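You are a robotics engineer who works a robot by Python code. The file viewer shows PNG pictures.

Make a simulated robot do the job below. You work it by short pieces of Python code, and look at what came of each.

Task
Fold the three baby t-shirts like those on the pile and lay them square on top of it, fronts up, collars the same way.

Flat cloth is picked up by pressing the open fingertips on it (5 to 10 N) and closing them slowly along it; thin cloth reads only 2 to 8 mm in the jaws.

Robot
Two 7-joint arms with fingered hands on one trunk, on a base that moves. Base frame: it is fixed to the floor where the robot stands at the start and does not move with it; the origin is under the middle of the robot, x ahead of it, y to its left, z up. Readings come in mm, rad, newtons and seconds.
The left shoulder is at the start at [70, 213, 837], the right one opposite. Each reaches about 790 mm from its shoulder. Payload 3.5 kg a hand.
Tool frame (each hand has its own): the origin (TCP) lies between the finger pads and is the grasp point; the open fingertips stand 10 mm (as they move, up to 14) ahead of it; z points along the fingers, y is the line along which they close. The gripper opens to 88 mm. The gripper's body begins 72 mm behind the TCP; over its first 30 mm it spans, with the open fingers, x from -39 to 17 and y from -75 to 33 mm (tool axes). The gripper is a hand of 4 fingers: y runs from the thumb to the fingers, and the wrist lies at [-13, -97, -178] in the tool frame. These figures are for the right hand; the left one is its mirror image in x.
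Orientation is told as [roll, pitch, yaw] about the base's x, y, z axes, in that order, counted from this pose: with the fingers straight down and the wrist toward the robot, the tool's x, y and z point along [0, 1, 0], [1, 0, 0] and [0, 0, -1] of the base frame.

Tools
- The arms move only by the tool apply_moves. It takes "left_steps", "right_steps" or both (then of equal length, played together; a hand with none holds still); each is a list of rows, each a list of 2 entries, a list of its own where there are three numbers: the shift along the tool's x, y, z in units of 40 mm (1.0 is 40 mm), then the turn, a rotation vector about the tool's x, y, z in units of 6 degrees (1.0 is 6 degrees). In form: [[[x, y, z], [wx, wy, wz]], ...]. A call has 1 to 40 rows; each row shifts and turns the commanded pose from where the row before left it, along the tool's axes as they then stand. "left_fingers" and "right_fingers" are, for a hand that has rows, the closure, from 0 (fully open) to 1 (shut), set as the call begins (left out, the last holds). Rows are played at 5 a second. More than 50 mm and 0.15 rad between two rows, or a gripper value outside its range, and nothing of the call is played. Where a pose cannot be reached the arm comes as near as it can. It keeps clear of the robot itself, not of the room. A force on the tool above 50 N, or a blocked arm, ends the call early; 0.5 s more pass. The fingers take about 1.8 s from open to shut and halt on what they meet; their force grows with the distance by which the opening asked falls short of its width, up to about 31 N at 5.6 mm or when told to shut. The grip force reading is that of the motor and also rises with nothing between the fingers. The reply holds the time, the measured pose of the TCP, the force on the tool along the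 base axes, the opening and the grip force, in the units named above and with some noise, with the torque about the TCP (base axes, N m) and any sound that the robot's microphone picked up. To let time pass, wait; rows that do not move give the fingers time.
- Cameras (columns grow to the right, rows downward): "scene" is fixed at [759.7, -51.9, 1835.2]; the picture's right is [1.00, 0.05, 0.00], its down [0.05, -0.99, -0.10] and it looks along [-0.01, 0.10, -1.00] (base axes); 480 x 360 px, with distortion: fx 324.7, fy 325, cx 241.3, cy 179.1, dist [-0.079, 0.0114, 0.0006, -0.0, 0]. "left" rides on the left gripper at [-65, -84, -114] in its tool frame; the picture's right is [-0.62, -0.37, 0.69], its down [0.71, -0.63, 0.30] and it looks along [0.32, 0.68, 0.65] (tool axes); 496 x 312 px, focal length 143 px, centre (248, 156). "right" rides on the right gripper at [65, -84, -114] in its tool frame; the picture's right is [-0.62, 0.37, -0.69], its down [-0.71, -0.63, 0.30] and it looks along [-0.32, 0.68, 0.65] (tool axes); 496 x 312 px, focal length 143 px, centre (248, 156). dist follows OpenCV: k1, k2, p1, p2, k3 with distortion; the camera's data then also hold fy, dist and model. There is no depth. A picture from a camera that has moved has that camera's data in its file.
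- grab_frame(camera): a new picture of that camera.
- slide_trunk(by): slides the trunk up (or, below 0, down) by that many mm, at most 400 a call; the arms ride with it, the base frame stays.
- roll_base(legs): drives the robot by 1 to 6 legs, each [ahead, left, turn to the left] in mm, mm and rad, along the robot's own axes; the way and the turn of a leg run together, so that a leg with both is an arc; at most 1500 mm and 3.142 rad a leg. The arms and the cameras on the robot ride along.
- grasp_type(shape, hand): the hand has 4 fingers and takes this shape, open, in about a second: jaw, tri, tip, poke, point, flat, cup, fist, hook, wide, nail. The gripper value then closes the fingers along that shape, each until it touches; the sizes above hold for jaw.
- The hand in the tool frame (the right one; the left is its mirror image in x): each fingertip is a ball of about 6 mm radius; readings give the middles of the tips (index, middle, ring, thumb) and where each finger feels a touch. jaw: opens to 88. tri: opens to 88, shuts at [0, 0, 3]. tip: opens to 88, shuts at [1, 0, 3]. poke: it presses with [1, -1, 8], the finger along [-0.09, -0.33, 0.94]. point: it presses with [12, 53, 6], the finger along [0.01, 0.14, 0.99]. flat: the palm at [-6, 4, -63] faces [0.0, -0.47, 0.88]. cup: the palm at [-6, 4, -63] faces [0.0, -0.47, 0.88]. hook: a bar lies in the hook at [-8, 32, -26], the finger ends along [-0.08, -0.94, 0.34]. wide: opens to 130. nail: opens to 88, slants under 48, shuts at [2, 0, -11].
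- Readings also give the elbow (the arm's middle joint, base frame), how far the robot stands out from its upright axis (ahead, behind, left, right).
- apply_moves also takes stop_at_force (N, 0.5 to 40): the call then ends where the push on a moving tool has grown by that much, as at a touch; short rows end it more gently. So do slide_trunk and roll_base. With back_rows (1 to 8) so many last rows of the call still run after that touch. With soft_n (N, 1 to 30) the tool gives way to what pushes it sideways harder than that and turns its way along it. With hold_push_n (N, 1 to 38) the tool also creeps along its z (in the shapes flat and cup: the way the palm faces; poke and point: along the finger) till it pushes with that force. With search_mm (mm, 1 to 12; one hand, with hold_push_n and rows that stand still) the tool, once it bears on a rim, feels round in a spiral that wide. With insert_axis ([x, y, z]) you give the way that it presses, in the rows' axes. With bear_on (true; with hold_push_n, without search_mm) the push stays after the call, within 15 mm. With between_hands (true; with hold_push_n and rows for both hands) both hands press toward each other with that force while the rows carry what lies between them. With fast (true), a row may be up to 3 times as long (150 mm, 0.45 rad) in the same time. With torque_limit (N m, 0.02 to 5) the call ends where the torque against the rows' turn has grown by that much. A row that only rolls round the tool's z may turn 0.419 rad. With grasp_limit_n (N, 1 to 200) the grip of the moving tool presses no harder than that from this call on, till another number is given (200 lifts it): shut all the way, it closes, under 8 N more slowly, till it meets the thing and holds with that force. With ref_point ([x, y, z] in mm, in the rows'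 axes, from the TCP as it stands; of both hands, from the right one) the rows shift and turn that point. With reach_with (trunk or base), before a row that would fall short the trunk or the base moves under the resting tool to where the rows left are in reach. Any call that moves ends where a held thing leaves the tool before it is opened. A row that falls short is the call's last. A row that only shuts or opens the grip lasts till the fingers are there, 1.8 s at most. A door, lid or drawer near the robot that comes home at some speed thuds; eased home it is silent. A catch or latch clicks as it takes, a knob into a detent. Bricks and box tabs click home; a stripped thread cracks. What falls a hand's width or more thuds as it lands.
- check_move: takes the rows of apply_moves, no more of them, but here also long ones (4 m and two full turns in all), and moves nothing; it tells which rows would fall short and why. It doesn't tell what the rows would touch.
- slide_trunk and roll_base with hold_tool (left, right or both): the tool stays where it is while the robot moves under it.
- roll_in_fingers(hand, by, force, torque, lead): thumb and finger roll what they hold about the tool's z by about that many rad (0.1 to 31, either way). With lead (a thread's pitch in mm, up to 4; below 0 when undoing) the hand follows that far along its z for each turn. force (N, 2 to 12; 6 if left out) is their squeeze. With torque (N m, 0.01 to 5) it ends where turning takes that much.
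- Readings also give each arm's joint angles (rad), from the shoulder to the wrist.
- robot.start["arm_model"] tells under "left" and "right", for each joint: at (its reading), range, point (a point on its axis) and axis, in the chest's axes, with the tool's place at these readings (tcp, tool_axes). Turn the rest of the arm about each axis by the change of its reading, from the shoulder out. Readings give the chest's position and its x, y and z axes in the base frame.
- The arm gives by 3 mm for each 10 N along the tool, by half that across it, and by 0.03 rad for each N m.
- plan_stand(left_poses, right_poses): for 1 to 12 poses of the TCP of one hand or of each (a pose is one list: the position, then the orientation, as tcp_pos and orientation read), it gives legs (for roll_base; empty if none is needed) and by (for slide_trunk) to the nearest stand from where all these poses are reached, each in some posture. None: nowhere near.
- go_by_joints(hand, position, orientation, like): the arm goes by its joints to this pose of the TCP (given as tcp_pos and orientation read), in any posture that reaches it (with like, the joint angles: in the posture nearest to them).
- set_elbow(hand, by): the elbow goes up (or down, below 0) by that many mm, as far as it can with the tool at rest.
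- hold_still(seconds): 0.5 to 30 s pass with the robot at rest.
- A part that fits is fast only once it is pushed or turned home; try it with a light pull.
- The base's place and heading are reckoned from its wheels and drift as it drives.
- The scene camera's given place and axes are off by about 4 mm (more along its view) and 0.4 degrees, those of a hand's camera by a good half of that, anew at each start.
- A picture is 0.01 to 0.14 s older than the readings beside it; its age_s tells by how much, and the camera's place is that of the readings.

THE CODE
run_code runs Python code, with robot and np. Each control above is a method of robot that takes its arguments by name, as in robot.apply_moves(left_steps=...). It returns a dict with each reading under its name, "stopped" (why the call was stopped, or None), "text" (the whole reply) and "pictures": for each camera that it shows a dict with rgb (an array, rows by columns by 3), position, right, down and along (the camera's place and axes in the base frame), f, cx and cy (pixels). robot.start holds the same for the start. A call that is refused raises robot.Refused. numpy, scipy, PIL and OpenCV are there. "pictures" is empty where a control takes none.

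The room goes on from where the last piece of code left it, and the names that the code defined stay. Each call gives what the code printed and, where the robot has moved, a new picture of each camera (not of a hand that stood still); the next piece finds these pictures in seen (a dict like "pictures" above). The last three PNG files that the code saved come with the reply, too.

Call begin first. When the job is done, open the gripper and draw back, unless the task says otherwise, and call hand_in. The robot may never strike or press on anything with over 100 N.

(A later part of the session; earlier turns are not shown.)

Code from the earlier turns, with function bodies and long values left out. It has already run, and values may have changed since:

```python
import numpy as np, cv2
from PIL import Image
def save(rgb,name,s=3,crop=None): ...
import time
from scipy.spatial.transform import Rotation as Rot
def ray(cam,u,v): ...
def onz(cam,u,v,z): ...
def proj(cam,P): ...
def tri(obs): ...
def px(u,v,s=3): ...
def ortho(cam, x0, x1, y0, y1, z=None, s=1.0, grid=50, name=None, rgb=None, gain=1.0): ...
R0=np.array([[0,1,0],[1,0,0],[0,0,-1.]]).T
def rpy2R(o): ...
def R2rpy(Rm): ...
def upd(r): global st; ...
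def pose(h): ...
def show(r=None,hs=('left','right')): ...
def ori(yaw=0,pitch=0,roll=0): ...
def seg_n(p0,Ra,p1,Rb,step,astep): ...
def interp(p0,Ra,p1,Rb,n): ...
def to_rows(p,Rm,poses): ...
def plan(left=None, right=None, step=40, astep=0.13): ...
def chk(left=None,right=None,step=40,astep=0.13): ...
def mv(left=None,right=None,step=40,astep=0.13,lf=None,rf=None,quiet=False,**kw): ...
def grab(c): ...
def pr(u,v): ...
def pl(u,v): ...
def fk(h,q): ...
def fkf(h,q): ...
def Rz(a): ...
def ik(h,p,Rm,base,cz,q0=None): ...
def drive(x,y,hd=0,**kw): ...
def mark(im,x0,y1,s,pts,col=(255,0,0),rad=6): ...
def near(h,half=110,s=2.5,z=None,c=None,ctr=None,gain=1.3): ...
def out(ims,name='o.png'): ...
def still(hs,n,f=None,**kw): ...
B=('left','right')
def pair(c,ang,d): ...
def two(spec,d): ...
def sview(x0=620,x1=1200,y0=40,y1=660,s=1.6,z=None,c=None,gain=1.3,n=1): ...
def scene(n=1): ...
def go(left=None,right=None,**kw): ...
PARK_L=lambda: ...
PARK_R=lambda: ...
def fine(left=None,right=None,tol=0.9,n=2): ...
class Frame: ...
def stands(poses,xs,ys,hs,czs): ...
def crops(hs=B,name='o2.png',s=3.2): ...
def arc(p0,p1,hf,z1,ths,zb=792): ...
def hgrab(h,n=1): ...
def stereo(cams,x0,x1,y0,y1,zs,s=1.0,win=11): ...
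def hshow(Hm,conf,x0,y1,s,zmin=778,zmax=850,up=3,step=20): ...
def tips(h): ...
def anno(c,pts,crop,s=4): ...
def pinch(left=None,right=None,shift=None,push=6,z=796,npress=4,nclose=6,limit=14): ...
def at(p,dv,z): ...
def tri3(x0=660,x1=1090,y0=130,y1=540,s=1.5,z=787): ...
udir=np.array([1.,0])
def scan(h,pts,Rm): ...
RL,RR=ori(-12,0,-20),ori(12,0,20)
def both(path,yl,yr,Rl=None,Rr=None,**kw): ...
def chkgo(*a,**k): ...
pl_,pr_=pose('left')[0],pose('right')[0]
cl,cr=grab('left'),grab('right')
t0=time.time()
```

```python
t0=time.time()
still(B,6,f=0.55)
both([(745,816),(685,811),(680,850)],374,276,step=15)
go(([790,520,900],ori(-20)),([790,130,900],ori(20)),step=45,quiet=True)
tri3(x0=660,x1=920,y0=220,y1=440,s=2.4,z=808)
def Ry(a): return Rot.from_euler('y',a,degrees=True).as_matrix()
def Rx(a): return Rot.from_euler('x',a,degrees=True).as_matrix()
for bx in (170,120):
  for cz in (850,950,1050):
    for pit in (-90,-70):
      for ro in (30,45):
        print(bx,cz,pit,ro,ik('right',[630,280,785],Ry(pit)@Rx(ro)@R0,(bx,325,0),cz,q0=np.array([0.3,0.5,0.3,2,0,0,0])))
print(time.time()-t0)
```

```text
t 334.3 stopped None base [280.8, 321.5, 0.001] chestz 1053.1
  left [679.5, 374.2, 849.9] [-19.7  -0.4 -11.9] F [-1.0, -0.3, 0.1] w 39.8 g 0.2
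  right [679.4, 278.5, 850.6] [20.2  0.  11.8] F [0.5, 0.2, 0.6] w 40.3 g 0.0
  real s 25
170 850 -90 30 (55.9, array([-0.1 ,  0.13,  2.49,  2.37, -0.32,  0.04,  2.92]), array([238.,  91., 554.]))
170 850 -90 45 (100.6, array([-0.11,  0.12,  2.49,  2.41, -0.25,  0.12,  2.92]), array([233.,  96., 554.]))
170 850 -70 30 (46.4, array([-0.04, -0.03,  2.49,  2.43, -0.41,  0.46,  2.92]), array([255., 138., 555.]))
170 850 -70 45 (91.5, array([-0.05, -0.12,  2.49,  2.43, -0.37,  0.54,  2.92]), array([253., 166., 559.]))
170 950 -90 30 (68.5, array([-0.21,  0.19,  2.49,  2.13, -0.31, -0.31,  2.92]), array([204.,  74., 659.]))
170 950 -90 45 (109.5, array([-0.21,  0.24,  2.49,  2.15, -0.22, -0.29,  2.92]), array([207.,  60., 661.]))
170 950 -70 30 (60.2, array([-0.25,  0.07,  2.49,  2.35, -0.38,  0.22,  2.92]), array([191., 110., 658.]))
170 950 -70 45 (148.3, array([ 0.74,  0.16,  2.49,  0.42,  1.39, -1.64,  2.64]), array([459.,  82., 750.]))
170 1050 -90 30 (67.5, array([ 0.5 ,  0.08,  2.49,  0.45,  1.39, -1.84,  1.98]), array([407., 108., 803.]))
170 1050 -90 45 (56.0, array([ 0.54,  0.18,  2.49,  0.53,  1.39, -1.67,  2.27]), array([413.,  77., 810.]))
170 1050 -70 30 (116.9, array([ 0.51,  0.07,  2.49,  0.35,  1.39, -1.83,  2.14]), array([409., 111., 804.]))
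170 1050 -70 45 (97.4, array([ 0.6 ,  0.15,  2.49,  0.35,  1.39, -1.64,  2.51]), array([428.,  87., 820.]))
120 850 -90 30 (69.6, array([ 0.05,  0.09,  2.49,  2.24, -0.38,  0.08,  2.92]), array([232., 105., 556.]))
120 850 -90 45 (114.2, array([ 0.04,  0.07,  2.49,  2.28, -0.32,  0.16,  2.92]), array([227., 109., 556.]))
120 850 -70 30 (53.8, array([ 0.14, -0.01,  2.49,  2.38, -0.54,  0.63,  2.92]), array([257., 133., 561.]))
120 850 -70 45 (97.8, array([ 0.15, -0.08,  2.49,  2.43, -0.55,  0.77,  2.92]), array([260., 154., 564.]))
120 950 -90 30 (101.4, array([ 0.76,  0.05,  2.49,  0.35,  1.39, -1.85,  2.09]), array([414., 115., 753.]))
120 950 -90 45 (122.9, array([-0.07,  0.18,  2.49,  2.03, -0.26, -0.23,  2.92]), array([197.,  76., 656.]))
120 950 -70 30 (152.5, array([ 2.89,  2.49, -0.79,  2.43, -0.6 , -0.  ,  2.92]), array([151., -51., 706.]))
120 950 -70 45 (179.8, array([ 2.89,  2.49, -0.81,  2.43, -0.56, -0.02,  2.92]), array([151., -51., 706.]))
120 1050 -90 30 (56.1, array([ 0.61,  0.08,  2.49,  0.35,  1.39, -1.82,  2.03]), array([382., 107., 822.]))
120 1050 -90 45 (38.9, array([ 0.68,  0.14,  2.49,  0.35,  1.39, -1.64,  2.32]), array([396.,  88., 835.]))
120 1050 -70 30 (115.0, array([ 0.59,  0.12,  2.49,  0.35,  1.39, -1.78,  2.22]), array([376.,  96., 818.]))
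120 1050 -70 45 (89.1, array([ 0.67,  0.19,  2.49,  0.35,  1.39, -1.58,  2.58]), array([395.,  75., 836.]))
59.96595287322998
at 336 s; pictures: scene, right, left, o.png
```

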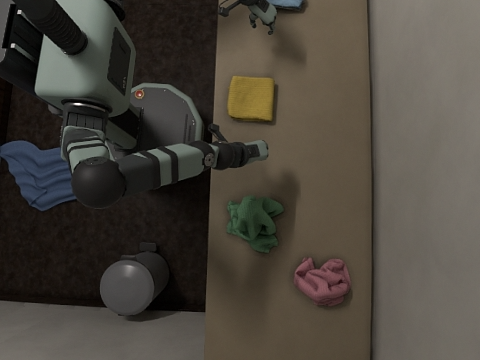

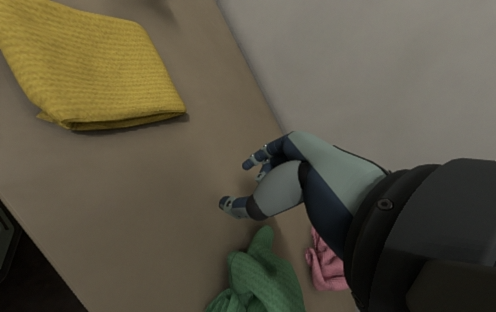

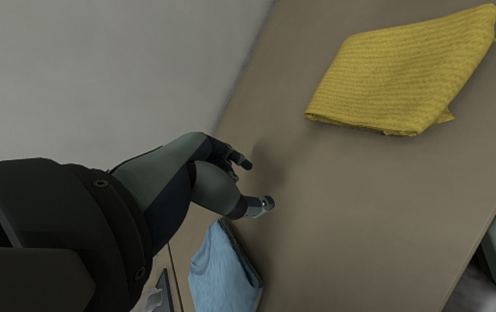

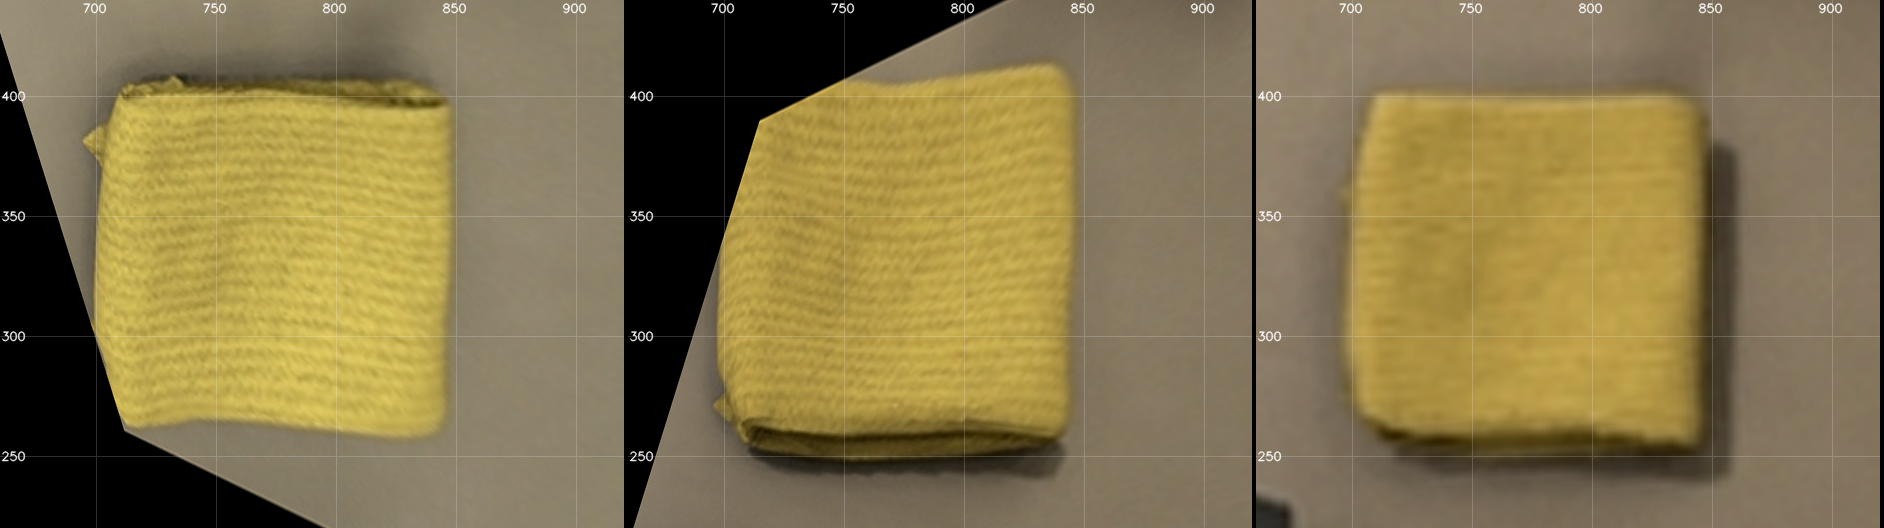

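```python
t0=time.time()
rng=np.random.default_rng(0)
seeds=[np.array(s) for s in ([1.9,.55,.69,1.45,.5,.17,-.6],[1.5,1.0,1.5,1.8,0,-1,0],[1.5,0.8,1.5,1.8,1,-1,1],[1.2,0.6,1.8,1.8,0.5,-1,1.5],[2.2,1.2,0.8,2,0.5,-1,0])]
def ikb(h,p,Rm,base,cz):
    return min((ik(h,p,Rm,base,cz,q0=s) for s in seeds),key=lambda r:r[0])
for bx in (170,):
  for cz in (620,720,850):
    for pit in (-90,-70,-55):
      for ro in (0,30):
        print(bx,cz,pit,ro,ikb('right',[630,280,785],Ry(pit)@Rx(ro)@R0,(bx,325,0),cz))
print(time.time()-t0)
```

```text
170 620 -90 0 (0.0, array([ 2.37,  0.48,  1.17,  2.39,  0.1 ,  1.89, -1.12]), array([440.,  -1., 810.]))
170 620 -90 30 (0.0, array([ 1.71,  0.8 ,  1.43,  2.43, -1.1 ,  0.82, -2.4 ]), array([466., -80., 647.]))
170 620 -70 0 (0.0, array([ 1.81,  0.52,  1.84,  2.36, -0.28,  1.85, -2.07]), array([503.,  -9., 692.]))
170 620 -70 30 (0.0, array([ 2.02,  0.88,  1.85,  2.43,  0.73,  1.03, -0.63]), array([427., -98., 719.]))
170 620 -55 0 (8.0, array([2.89, 0.27, 1.27, 2.19, 1.39, 0.44, 0.33]), array([324.,  59., 900.]))
170 620 -55 30 (0.0, array([ 2.65,  0.78,  1.35,  2.34,  0.87,  0.66, -0.05]), array([356., -76., 819.]))
170 720 -90 0 (0.0, array([ 0.3 , -0.12,  2.28,  2.41, -0.8 ,  0.26,  2.41]), array([348., 170., 449.]))
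170 720 -90 30 (3.2, array([ 1.41,  0.74,  1.26,  2.43, -1.39,  0.45, -2.71]), array([475., -66., 673.]))
170 720 -70 0 (11.2, array([ 2.64,  0.02,  0.5 ,  2.43, -1.19,  1.93, -1.55]), array([406., 121., 967.]))
170 720 -70 30 (26.8, array([ 2.1 ,  0.65,  0.74,  2.43, -1.39,  0.95, -2.09]), array([466., -51., 826.]))
170 720 -55 0 (11.6, array([ 2.89, -0.01,  1.06,  2.4 ,  1.39,  0.57,  0.85]), array([ 330.,  141., 1002.]))
170 720 -55 30 (20.9, array([ 1.5 ,  0.66,  2.38,  2.43,  1.39,  0.97, -0.37]), array([490., -52., 725.]))
170 850 -90 0 (0.0, array([-0.04,  0.06,  2.33,  2.24, -0.64, -0.18,  2.72]), array([252., 117., 554.]))
170 850 -90 30 (0.0, array([ 0.79,  0.75,  1.51,  2.25, -1.2 ,  0.01, -2.73]), array([409., -68., 683.]))
170 850 -70 0 (0.0, array([ 0.01, -0.1 ,  2.24,  2.42, -0.87,  0.29,  2.4 ]), array([266., 165., 559.]))
170 850 -70 30 (4.7, array([ 1.08,  0.74,  1.26,  2.43, -1.39,  0.47, -2.7 ]), array([448., -66., 732.]))
170 850 -55 0 (7.8, array([ 0.25, -0.3 ,  2.17,  2.43, -1.39,  0.52,  1.96]), array([328., 223., 589.]))
170 850 -55 30 (24.1, array([2.09, 0.32, 0.91, 2.43, 1.39, 1.71, 0.79]), array([500.,  41., 979.]))
13.041222095489502
at 336 s; pictures: none, as the robot has not moved
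```

```python
t0=time.time()
go(([725,380,850],RL),([725,277,850],RR),lf=0.68,rf=0.68,step=45,quiet=True)
pinch(([726,379],RL),([726,279],RR),z=806,push=4,npress=4,nclose=6,limit=14)
both([(735,850),(775,895),(845,915)],377,280,step=22)
save(np.hstack([grab('left')['rgb'][60:,150:450],grab('right')['rgb'][60:,46:346]]),'o2.png',2.8); print(time.time()-t0)
```

```text
t 341.5 stopped None base [280.8, 321.5, 0.001] chestz 1051.6
  left [725.6, 376.9, 799.5] [-19.6   0.1 -12.3] F [-0.1, 0.9, 1.3] w 26.6 g 0.1
  right [725.5, 278.5, 800.9] [20.   0.  12.1] F [-0.3, 0.1, -0.2] w 27.1 g 0.0
t 344.8 stopped None base [280.8, 321.5, 0.001] chestz 1051.7
  left [725.7, 374.5, 798.7] [-19.7   0.  -12.1] F [1.3, -0.3, 4.7] w 0.2 g 14.2
  right [726.8, 280.7, 799.5] [20.  -0.1 12. ] F [0.7, -0.1, 3.7] w 2.1 g 14.5
[[[-0.5, 5.3, 4.0], [-1.8, -10.1, 3.3]], [[1.1, 4.6, 3.7], [1.0, -9.3, 2.4]]]
t 347.4 stopped None base [280.8, 321.5, 0.001] chestz 1051.6
  left [844.0, 377.6, 912.2] [-19.6   0.2 -12.3] F [-0.2, 0.0, 0.5] w 0.2 g 13.6
  right [843.6, 280.0, 913.4] [19.9  0.1 12.2] F [-0.1, 0.7, -0.6] w 1.4 g 13.6
  real s 57
191.97567749023438
at 348 s; pictures: scene, right, left, o2.png
```

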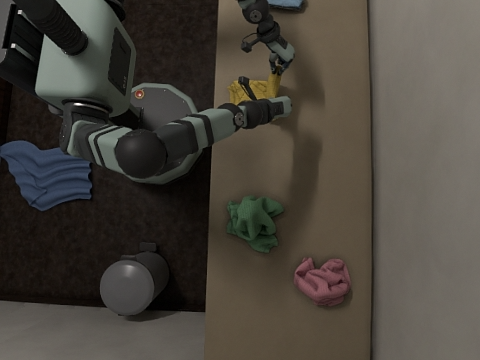

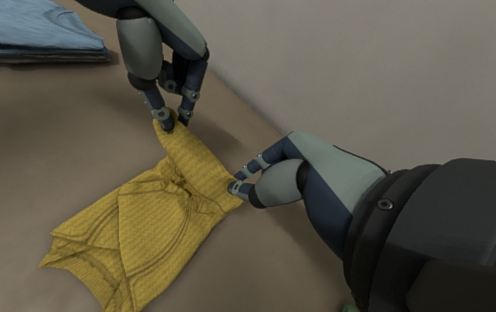

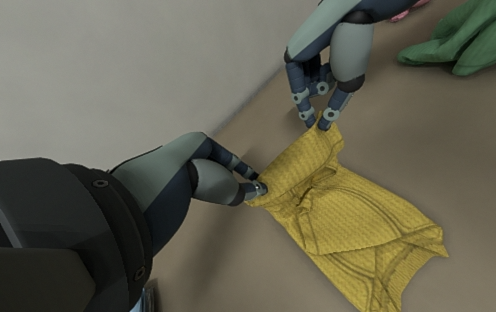

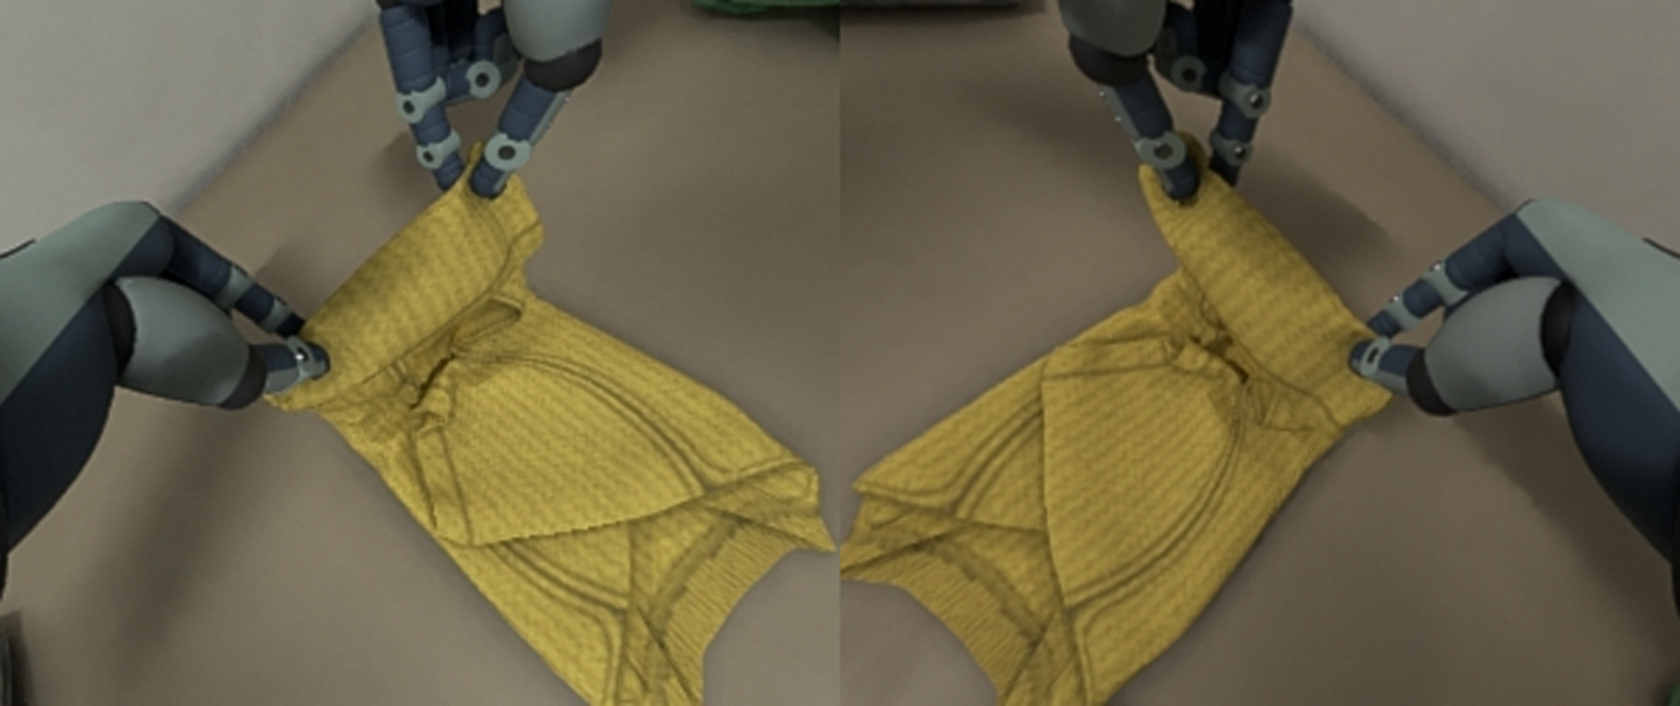

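```python
t0=time.time()
both([(900,895),(945,850),(965,806)],377,280,step=28)
still(B,6,f=0.45)
a=np.hstack([grab(h)['rgb'][80:280,120:380] for h in B])
both([(960,850),(900,850)],380,277,step=30,lf=0.9,rf=0.9)
drive(370,322)
tri3(x0=660,x1=1060,y0=220,y1=440,s=1.6,z=795); print(time.time()-t0)
```

```text
t 350.0 stopped None base [280.8, 321.5, 0.001] chestz 1050.9
  left [965.7, 378.3, 807.6] [-19.6   0.1 -12.3] F [-0.3, -0.6, 0.3] w 0.2 g 14.4
  right [965.7, 280.8, 805.4] [19.9 -0.1 12.2] F [0.0, 0.1, 0.2] w 1.4 g 14.1
  real s 40
t 354.2 stopped None base [280.8, 321.5, 0.001] chestz 1051.2
  left [898.7, 380.0, 851.4] [-19.6   0.  -12.1] F [-0.2, -0.3, -0.2] w 11.5 g 5.1
  right [899.6, 277.3, 849.0] [19.9 -0.1 12.1] F [-0.4, 0.2, -0.1] w 12.2 g 6.6
  real s 9
base [371.2, 325.0, 0.002] None
88.79560852050781
at 356 s; pictures: scene, right, left, o.png
```

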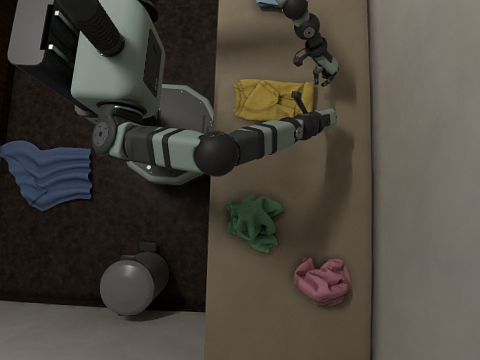

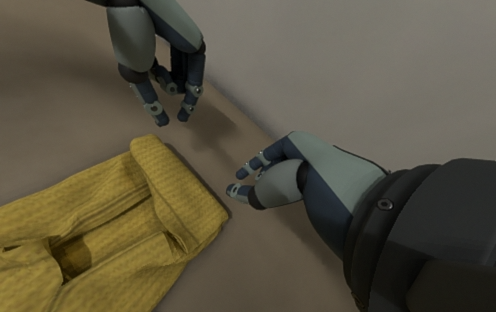

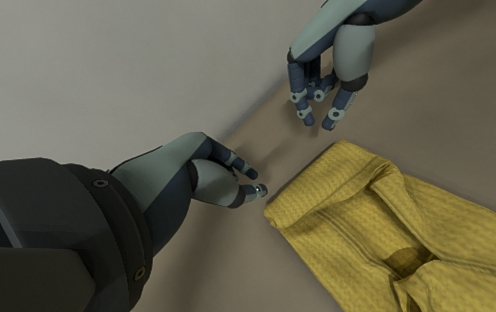

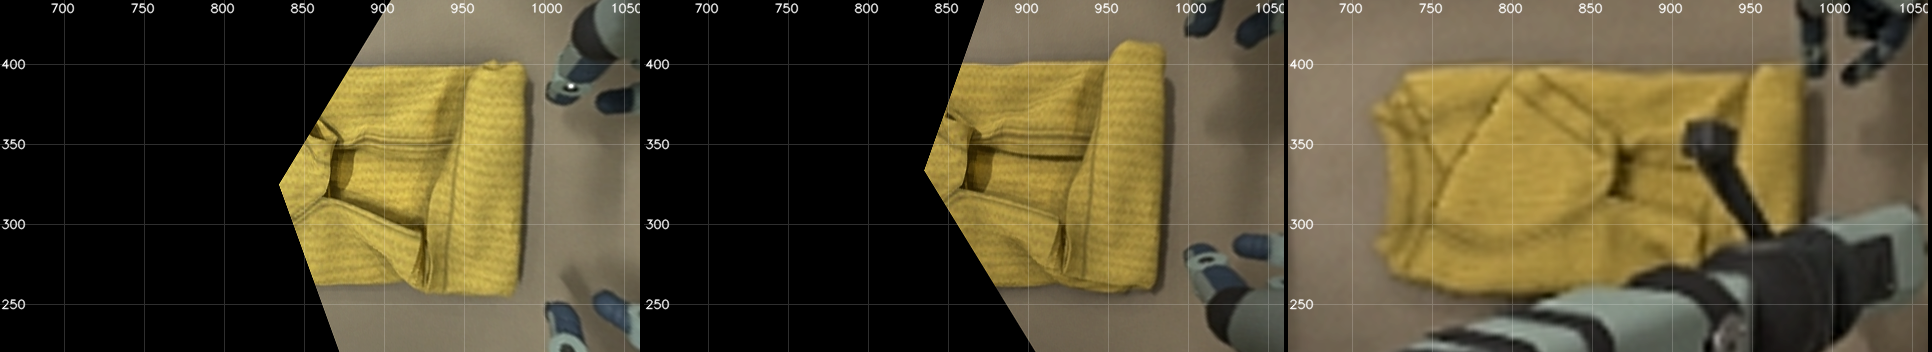

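```python
t0=time.time()
both([(905,835),(905,803)],375,283,step=30)
both([(1000,802),(1075,800),(1080,850)],375,283,step=18)
both([(1010,870)],390,265,step=40)
tri3(x0=700,x1=1140,y0=220,y1=440,s=1.5,z=795); crops(); print(time.time()-t0)
```

```text
t 357.2 stopped None base [371.3, 325.0, 0.002] chestz 1051.5
  left [903.9, 373.7, 804.7] [-19.6   0.1 -12.1] F [0.5, -0.2, 0.1] w 7.1 g 0.1
  right [903.3, 283.2, 801.9] [19.9  0.  12.3] F [-0.7, 0.0, 0.4] w 7.8 g 0.1
  real s 6
t 361.2 stopped None base [371.2, 325.0, 0.002] chestz 1052.3
  left [1079.8, 374.3, 849.7] [-19.6   0.1 -12.3] F [-0.1, -0.4, 0.0] w 7.1 g 0.1
  right [1080.3, 281.6, 850.4] [19.9  0.1 12.2] F [0.0, -0.1, -0.8] w 7.5 g 0.1
  real s 36
t 362.8 stopped None base [371.2, 325.0, 0.002] chestz 1052.0
  left [1008.0, 391.0, 869.5] [-19.6   0.2 -12.1] F [-0.4, -0.8, -0.3] w 7.1 g 0.1
  right [1009.4, 265.7, 872.3] [19.9  0.1 12.3] F [0.0, 0.0, 0.4] w 7.5 g 0.2
  real s 3
50.46350812911987
at 363 s; pictures: scene, right, left, o.png, o2.png
```

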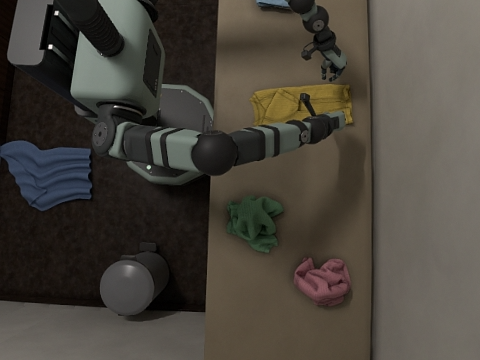

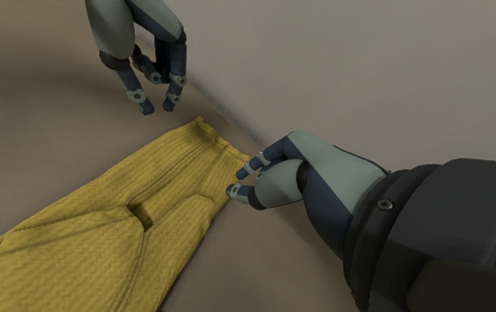

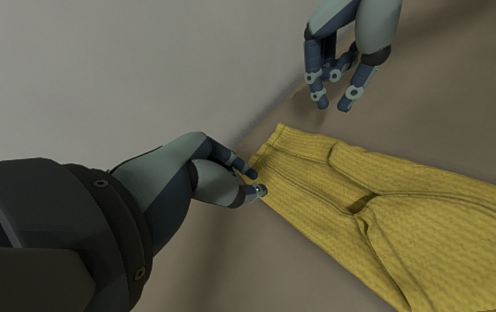

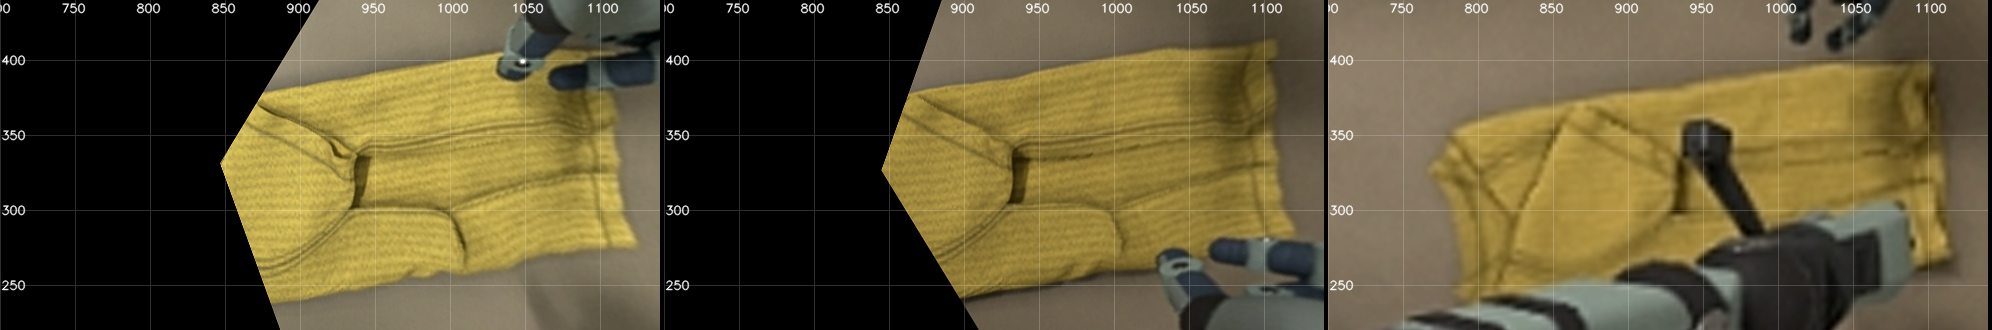

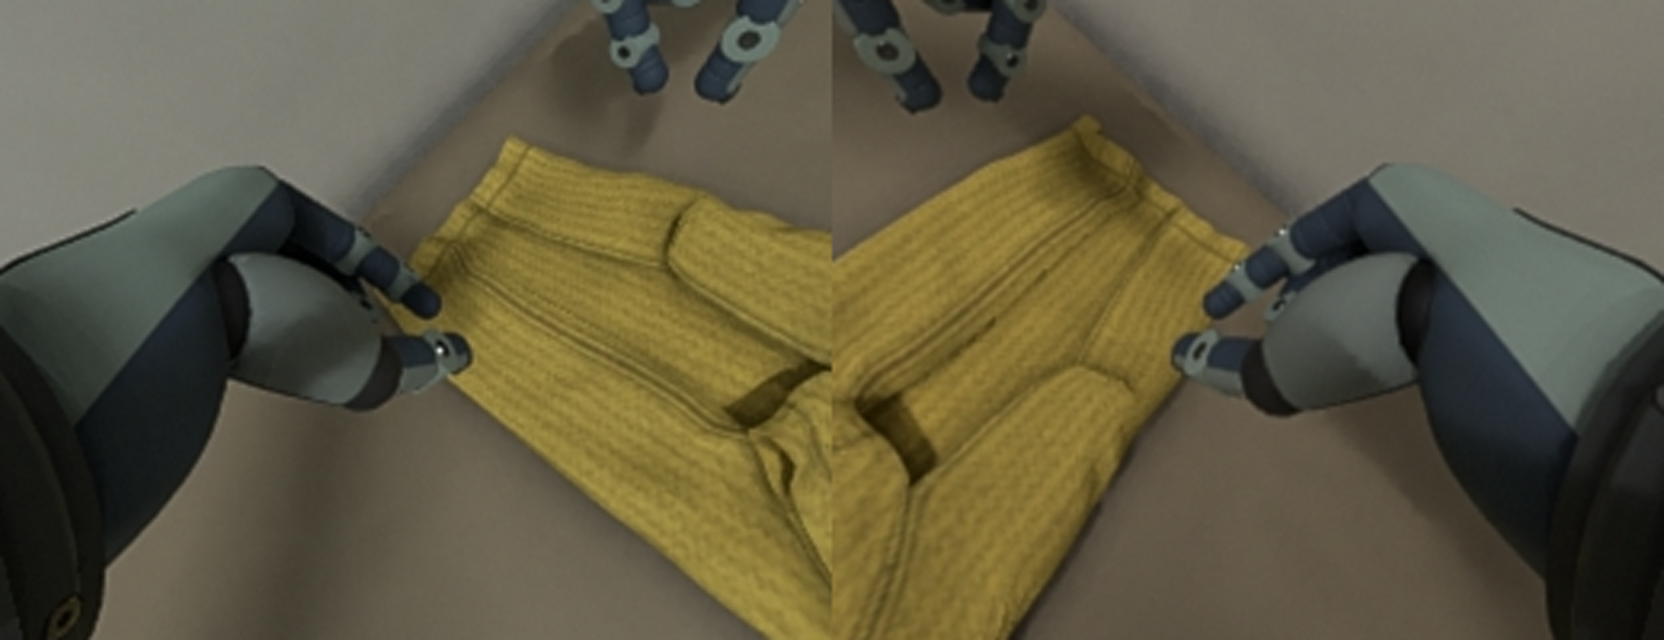

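```python
t0=time.time()
def dragrows(h,tgt,n,yawd=0):
    p,Rm=pose(h); q=np.r_[tgt[:2],p[2]]
    return to_rows(p,Rm,interp(p,Rm,q,Rz(yawd)@Rm,n))
drive(300,310)
go(([829,342,830],Rz(5)@RL),([843,250,830],Rz(5)@RR),step=45,quiet=True)
go(([829,340,803],None),([843,254,803],None),step=15,quiet=True)
still(B,4,hold_push_n=3); show()
upd(robot.apply_moves(left_steps=dragrows('left',[765,366],6,-9),right_steps=dragrows('right',[765,280],6,-9),hold_push_n=3)); show()
pl_,pr_=pose('left')[0],pose('right')[0]
go((pl_+[0,5,50],None),(pr_+[0,-5,50],None),step=25,quiet=True)
go(([900,520,910],ori(-20)),([920,140,910],ori(20)),step=45,quiet=True)
tri3(x0=680,x1=1080,y0=220,y1=430,s=1.7,z=795); save(grab('right')['rgb'][40:230,:260],'r.png',4); print(time.time()-t0)
```

```text
base [304.1, 311.7, 0.004] None
t 368.2 stopped None base [304.2, 311.7, 0.004] chestz 1051.5
  left [828.0, 339.1, 797.5] [-20.   -0.3  -6.8] F [1.3, 0.1, 0.3] w 7.1 g 0.0
  right [843.2, 256.8, 799.0] [19.9 -0.1 17. ] F [-0.7, -0.6, 0.0] w 7.5 g 0.2
t 369.9 stopped None base [304.2, 311.7, 0.004] chestz 1050.8
  left [763.3, 363.8, 793.1] [-19.9  -0.3 -15.8] F [1.3, -0.9, 1.7] w 7.1 g 0.0
  right [764.2, 282.3, 793.6] [20.1  0.1  8. ] F [-1.2, -0.4, -0.7] w 7.5 g 0.1
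49.06571125984192
at 373 s; pictures: scene, right, left, r.png
```

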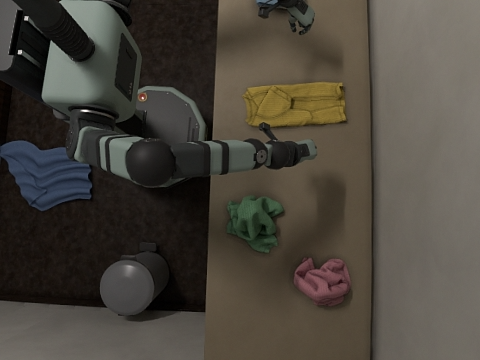

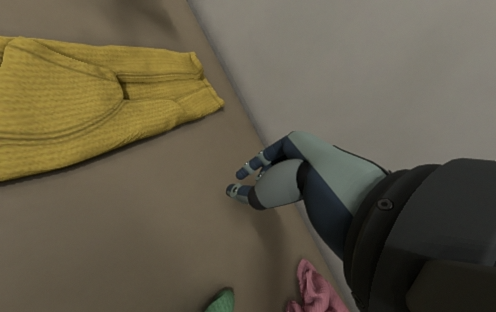

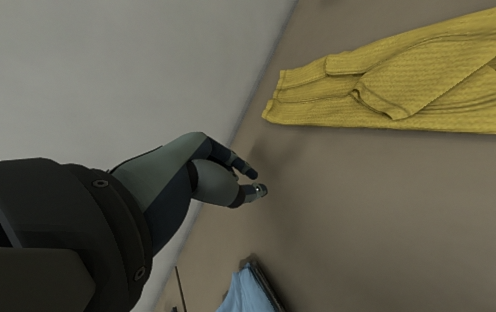

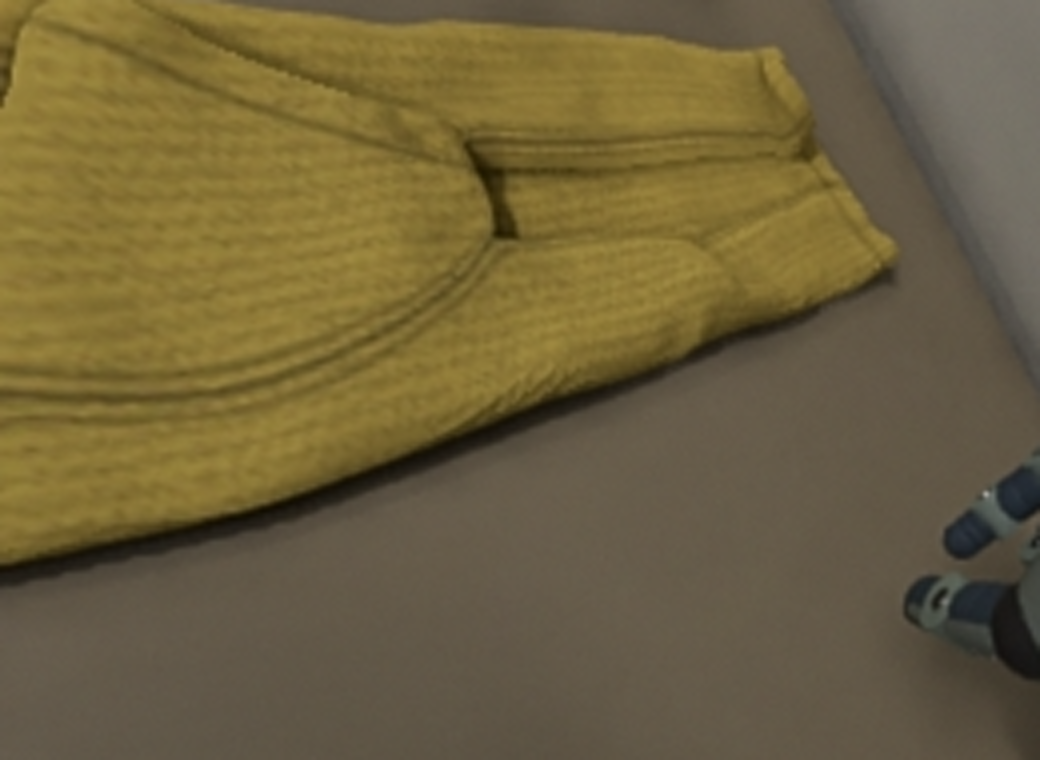

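```python
t0=time.time()
drive(400,315)
cs=scene(2); cl,cr=grab('left'),grab('right')
Image.fromarray(np.vstack([ortho(c,730,1130,220,420,s=2.5,gain=1.3,z=795,grid=20) for c in (cs,cr)])).save('o.png'); show()
```

```text
base [401.4, 315.3, 0.004] None
t 374.5 stopped None base [401.4, 315.3, 0.004] chestz 1050.6
  left [995.0, 522.5, 911.1] [  0.2  -0.2 -20.1] F [1.3, -0.6, -0.4] w 7.1 g 0.0
  right [1017.4, 143.9, 909.8] [-0.1 -0.2 20.2] F [-0.7, -0.4, 0.3] w 7.5 g 0.1
at 375 s; pictures: scene, right, left, o.png
```

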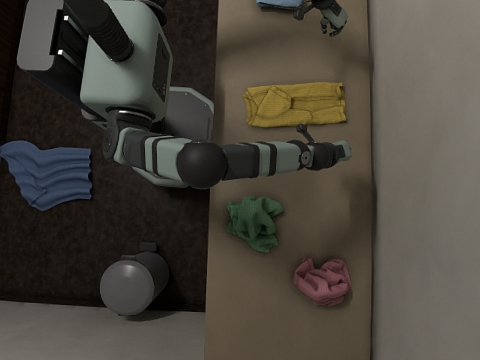

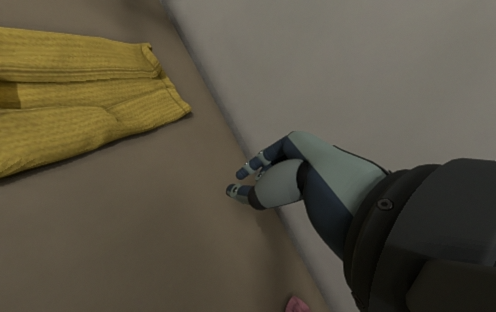

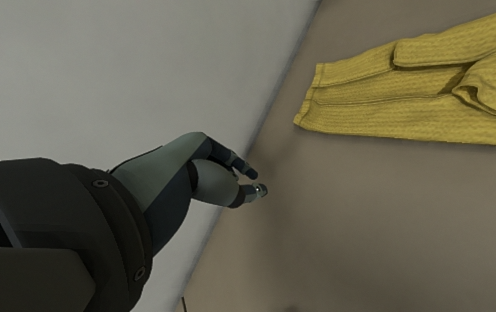

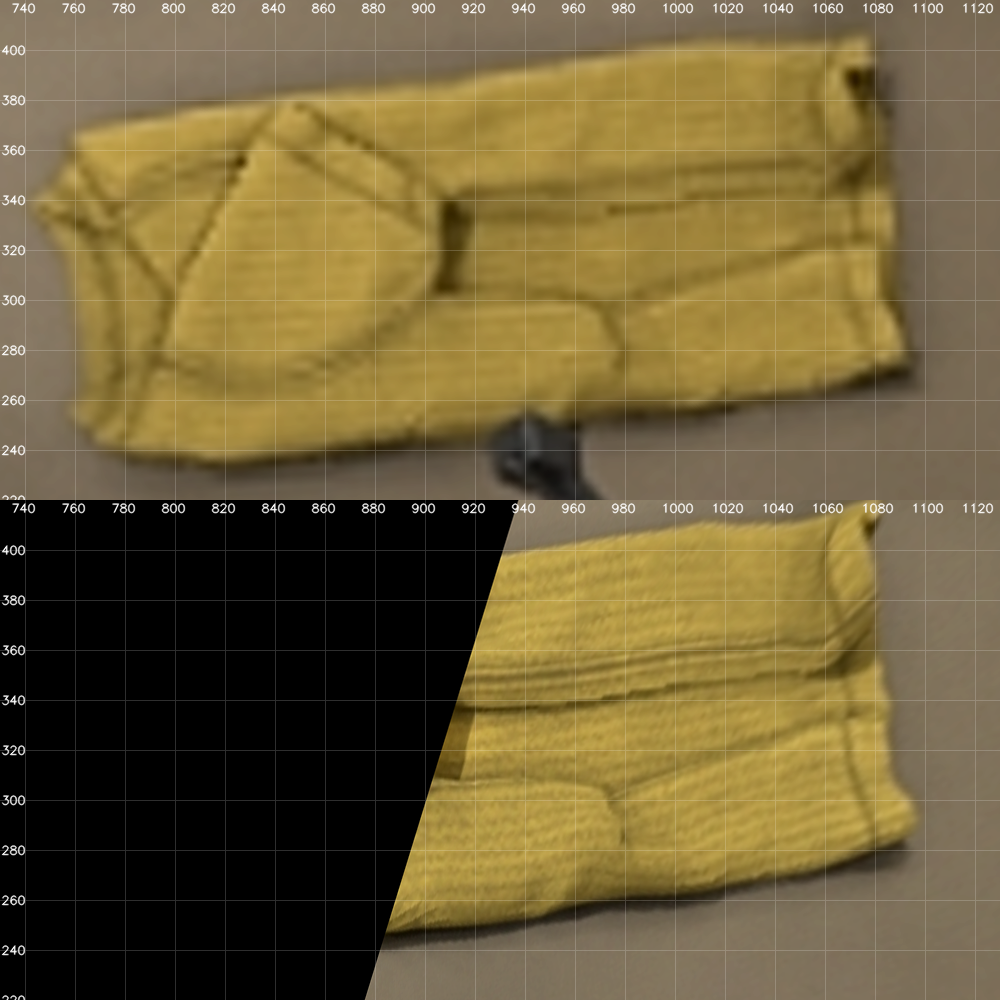

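```python
t0=time.time()
F=Frame((752,298),7.2); vdir=F.R@[0,1]; udir=F.R@[1,0]
go([([900,380,880],ori(-65)),(F(150,-38,830),ori(-70))],[([1030,220,880],ori(40)),(F(255,-38,830),ori(45))],step=45,quiet=True)
go((F(150,-38,794),None),(F(255,-38,795),None),step=12); 
go(right=[(F(350,-38,794),None),(F(355,-38,840),None)],step=15)
go((F(150,-30,860),None),step=25,quiet=True)
go(([950,520,910],ori(-20)),([1010,150,910],ori(20)),step=45,quiet=True)
cs=scene(2); cl,cr=grab('left'),grab('right')
Image.fromarray(np.vstack([ortho(c,730,1130,220,420,s=2.5,gain=1.3,z=795,grid=20) for c in (cs,cr)])).save('o.png'); print(time.time()-t0)
```

```text
t 378.6 stopped None base [401.4, 315.3, 0.004] chestz 1051.7
  left [906.1, 278.6, 793.9] [ -0.1   0.  -70.1] F [-0.1, -0.6, 2.4] w 7.1 g 0.0
  right [1010.2, 292.0, 795.7] [ 0.1  0.1 45.1] F [-0.5, -0.1, -0.4] w 7.5 g 0.1
  real s 6
!! off target right 23.1 time_s: 381.5
left_tcp_pos: [906.0, 278.7, 794.0]
left_orientation: [-0.002, 0.0, -1.223]
left_contact_force: [0.0, 0.1, 0.8]
left_ft_torque: [-0.01, 0.01, 0.02]
left_width: 6.5
left_grip_force: 0.5
left_shape: tip
left_fingertips: [[-1.0, 4.8, 2.9], [7.0, -3.2, -40.9], [21.7, -4.8, -48.4], [0.0, -7
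t 381.5 stopped None base [401.4, 315.3, 0.004] chestz 1052.7
  right [1106.6, 305.6, 817.0] [ 0.1  0.2 45.1] F [0.0, -1.0, 0.2] w 7.3 g 0.1
  real s 33
59.52797055244446
at 385 s; pictures: scene, right, left, o.png
```

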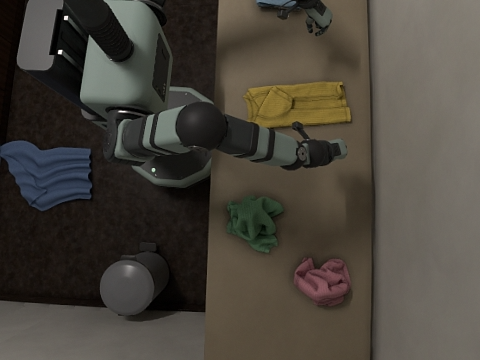

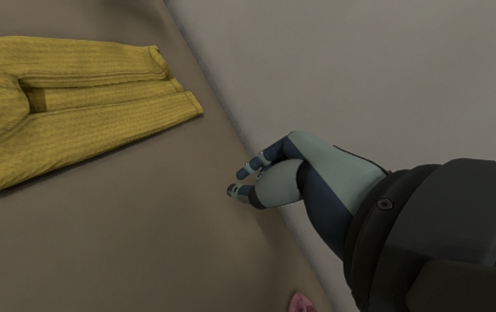

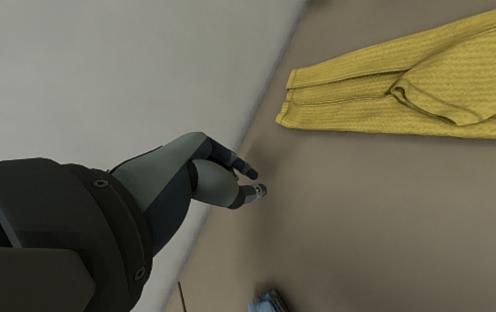

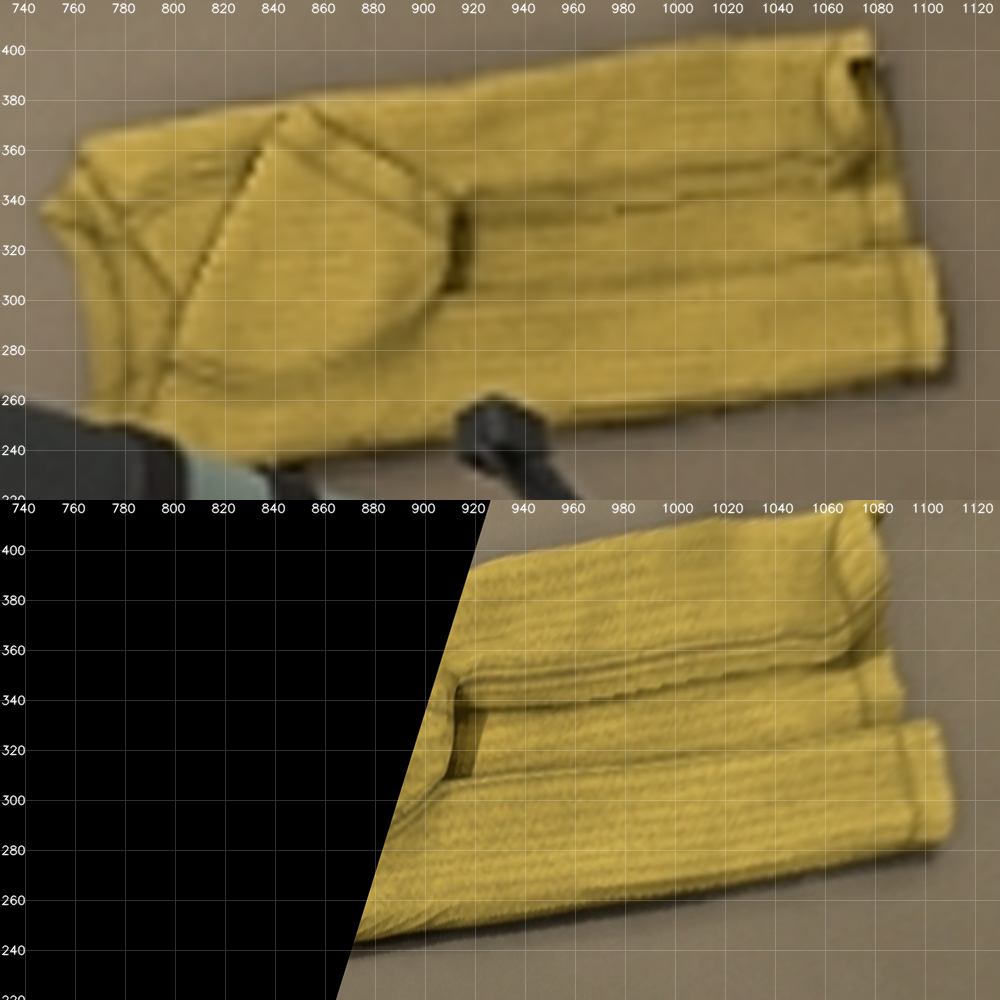

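```python
t0=time.time()
go([([1020,450,870],ori(-30)),(F(285,45,830),ori(-30))],[([930,220,870],ori(55)),(F(175,0,830),ori(65))],step=45,quiet=True)
go((F(285,45,797),None),(F(175,0,792),None),step=12,quiet=True)
go([(F(355,45,796),None),(F(350,45,840),None)],step=15)
go(right=(F(175,-20,860),None),step=25,quiet=True)
RLf,RRf=Rz(7)@RL,Rz(7)@RR
go([(F(330,70,850),RLf),(F(326,50,835),RLf)],[(F(290,-110,880),RRf),(F(330,-48,835),RRf)],lf=0.72,rf=0.72,step=45)
out([near('left',s=3.5,half=90,z=795),near('right',s=3.5,half=90,z=795)]); print(time.time()-t0)
```

```text
t 391.5 stopped None base [401.4, 315.3, 0.004] chestz 1051.3
  left [1091.6, 384.5, 840.1] [  0.   -0.2 -29.7] F [-0.2, 0.2, 0.4] w 6.5 g 0.0
  real s 19
t 395.4 stopped None base [401.4, 315.3, 0.004] chestz 1050.7
  left [1067.4, 388.0, 836.4] [-19.9  -0.1  -4.9] F [0.6, 0.4, -0.7] w 21.4 g 0.0
  right [1083.0, 291.8, 837.4] [19.8 -0.3 18.9] F [0.1, -0.1, 0.5] w 23.8 g 0.0
  real s 4
45.48836588859558
at 395 s; pictures: scene, right, left, o.png
```

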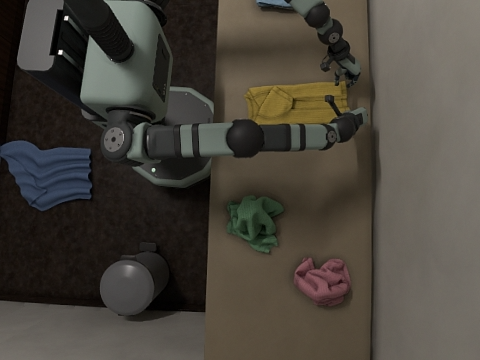

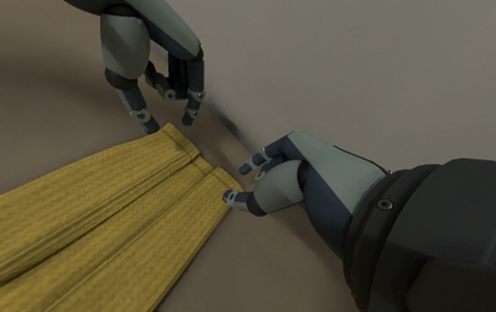

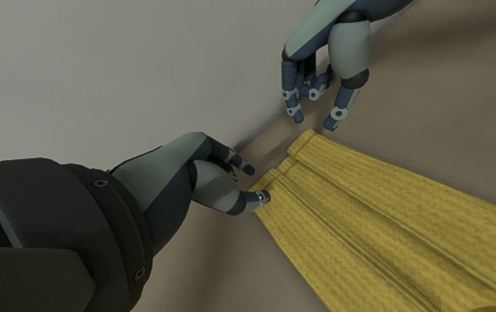

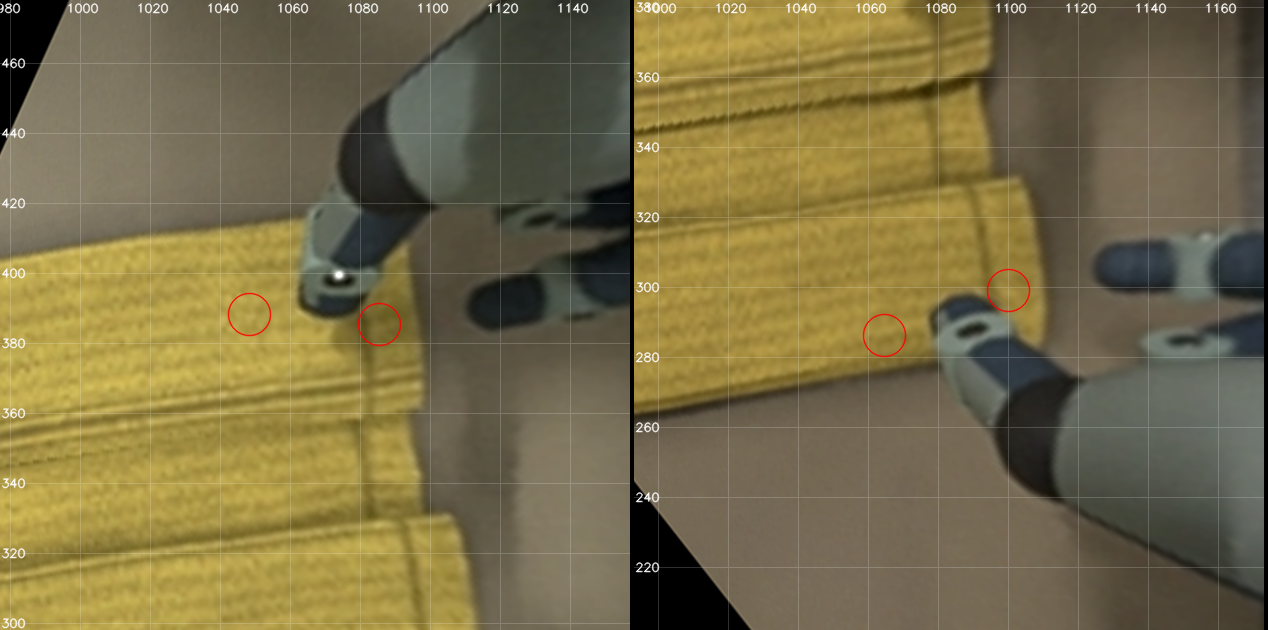

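```python
t0=time.time()
F=Frame((754,299),8.3); vdir=F.R@[0,1]; udir=F.R@[1,0]
pinch(([1072,399],RLf),([1085.5,295],RRf),shift={'left':-7*udir,'right':-7*udir},z=798,push=6)
print(F.inv(pose('left')[0]),F.inv(pose('right')[0]))
def bothF(path,vl,vr,Rl=None,Rr=None,**kw):
    return go([(F(u,vl,z),Rl) for u,z in path],[(F(u,vr,z),Rr) for u,z in path],**kw)
bothF([(305,830),(275,872),(235,903),(185,916)],50,-49,step=25)
save(np.hstack([grab('left')['rgb'][60:,150:450],grab('right')['rgb'][60:,46:346]]),'o2.png',2.2)
out([sview(s=2,x0=700,x1=1050,y0=200,y1=450)]); print(time.time()-t0)
```

```text
t 399.1 stopped None base [401.4, 315.3, 0.004] chestz 1049.9
  left [1070.4, 396.6, 792.3] [-19.9  -0.1  -4.9] F [-0.3, 1.6, 4.3] w 27.1 g 0.1
  right [1084.8, 296.8, 792.5] [20.1 -0.1 19.1] F [-0.2, -1.3, 4.8] w 23.9 g 0.1
t 400.9 stopped None base [401.4, 315.3, 0.004] chestz 1051.6
  left [1064.2, 393.6, 793.9] [-20.2  -0.2  -4.9] F [-0.7, 1.0, 8.1] w 0.0 g 5.5
  right [1077.9, 295.5, 795.1] [20.2 -0.1 19.1] F [-0.1, -1.2, 5.8] w 0.0 g 14.4
[[[-1.3, 5.9, 4.8], [-0.8, -9.1, 4.0]], [[1.7, 4.2, 4.8], [1.3, -9.9, 4.3]]]
[320.60699638  48.8298461 ] [320.00215638 -50.22031377]
t 404.3 stopped None base [401.4, 315.3, 0.004] chestz 1051.6
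  left [930.1, 375.9, 912.1] [-20.1  -0.1  -5.3] F [-0.5, 0.2, -0.3] w 0.0 g 13.7
  right [943.2, 277.5, 910.4] [20.1  0.2 19.1] F [-1.1, -0.3, 0.3] w 0.0 g 14.5
  real s 36
87.58388042449951
at 404 s; pictures: scene, right, left, o2.png, o.png
```

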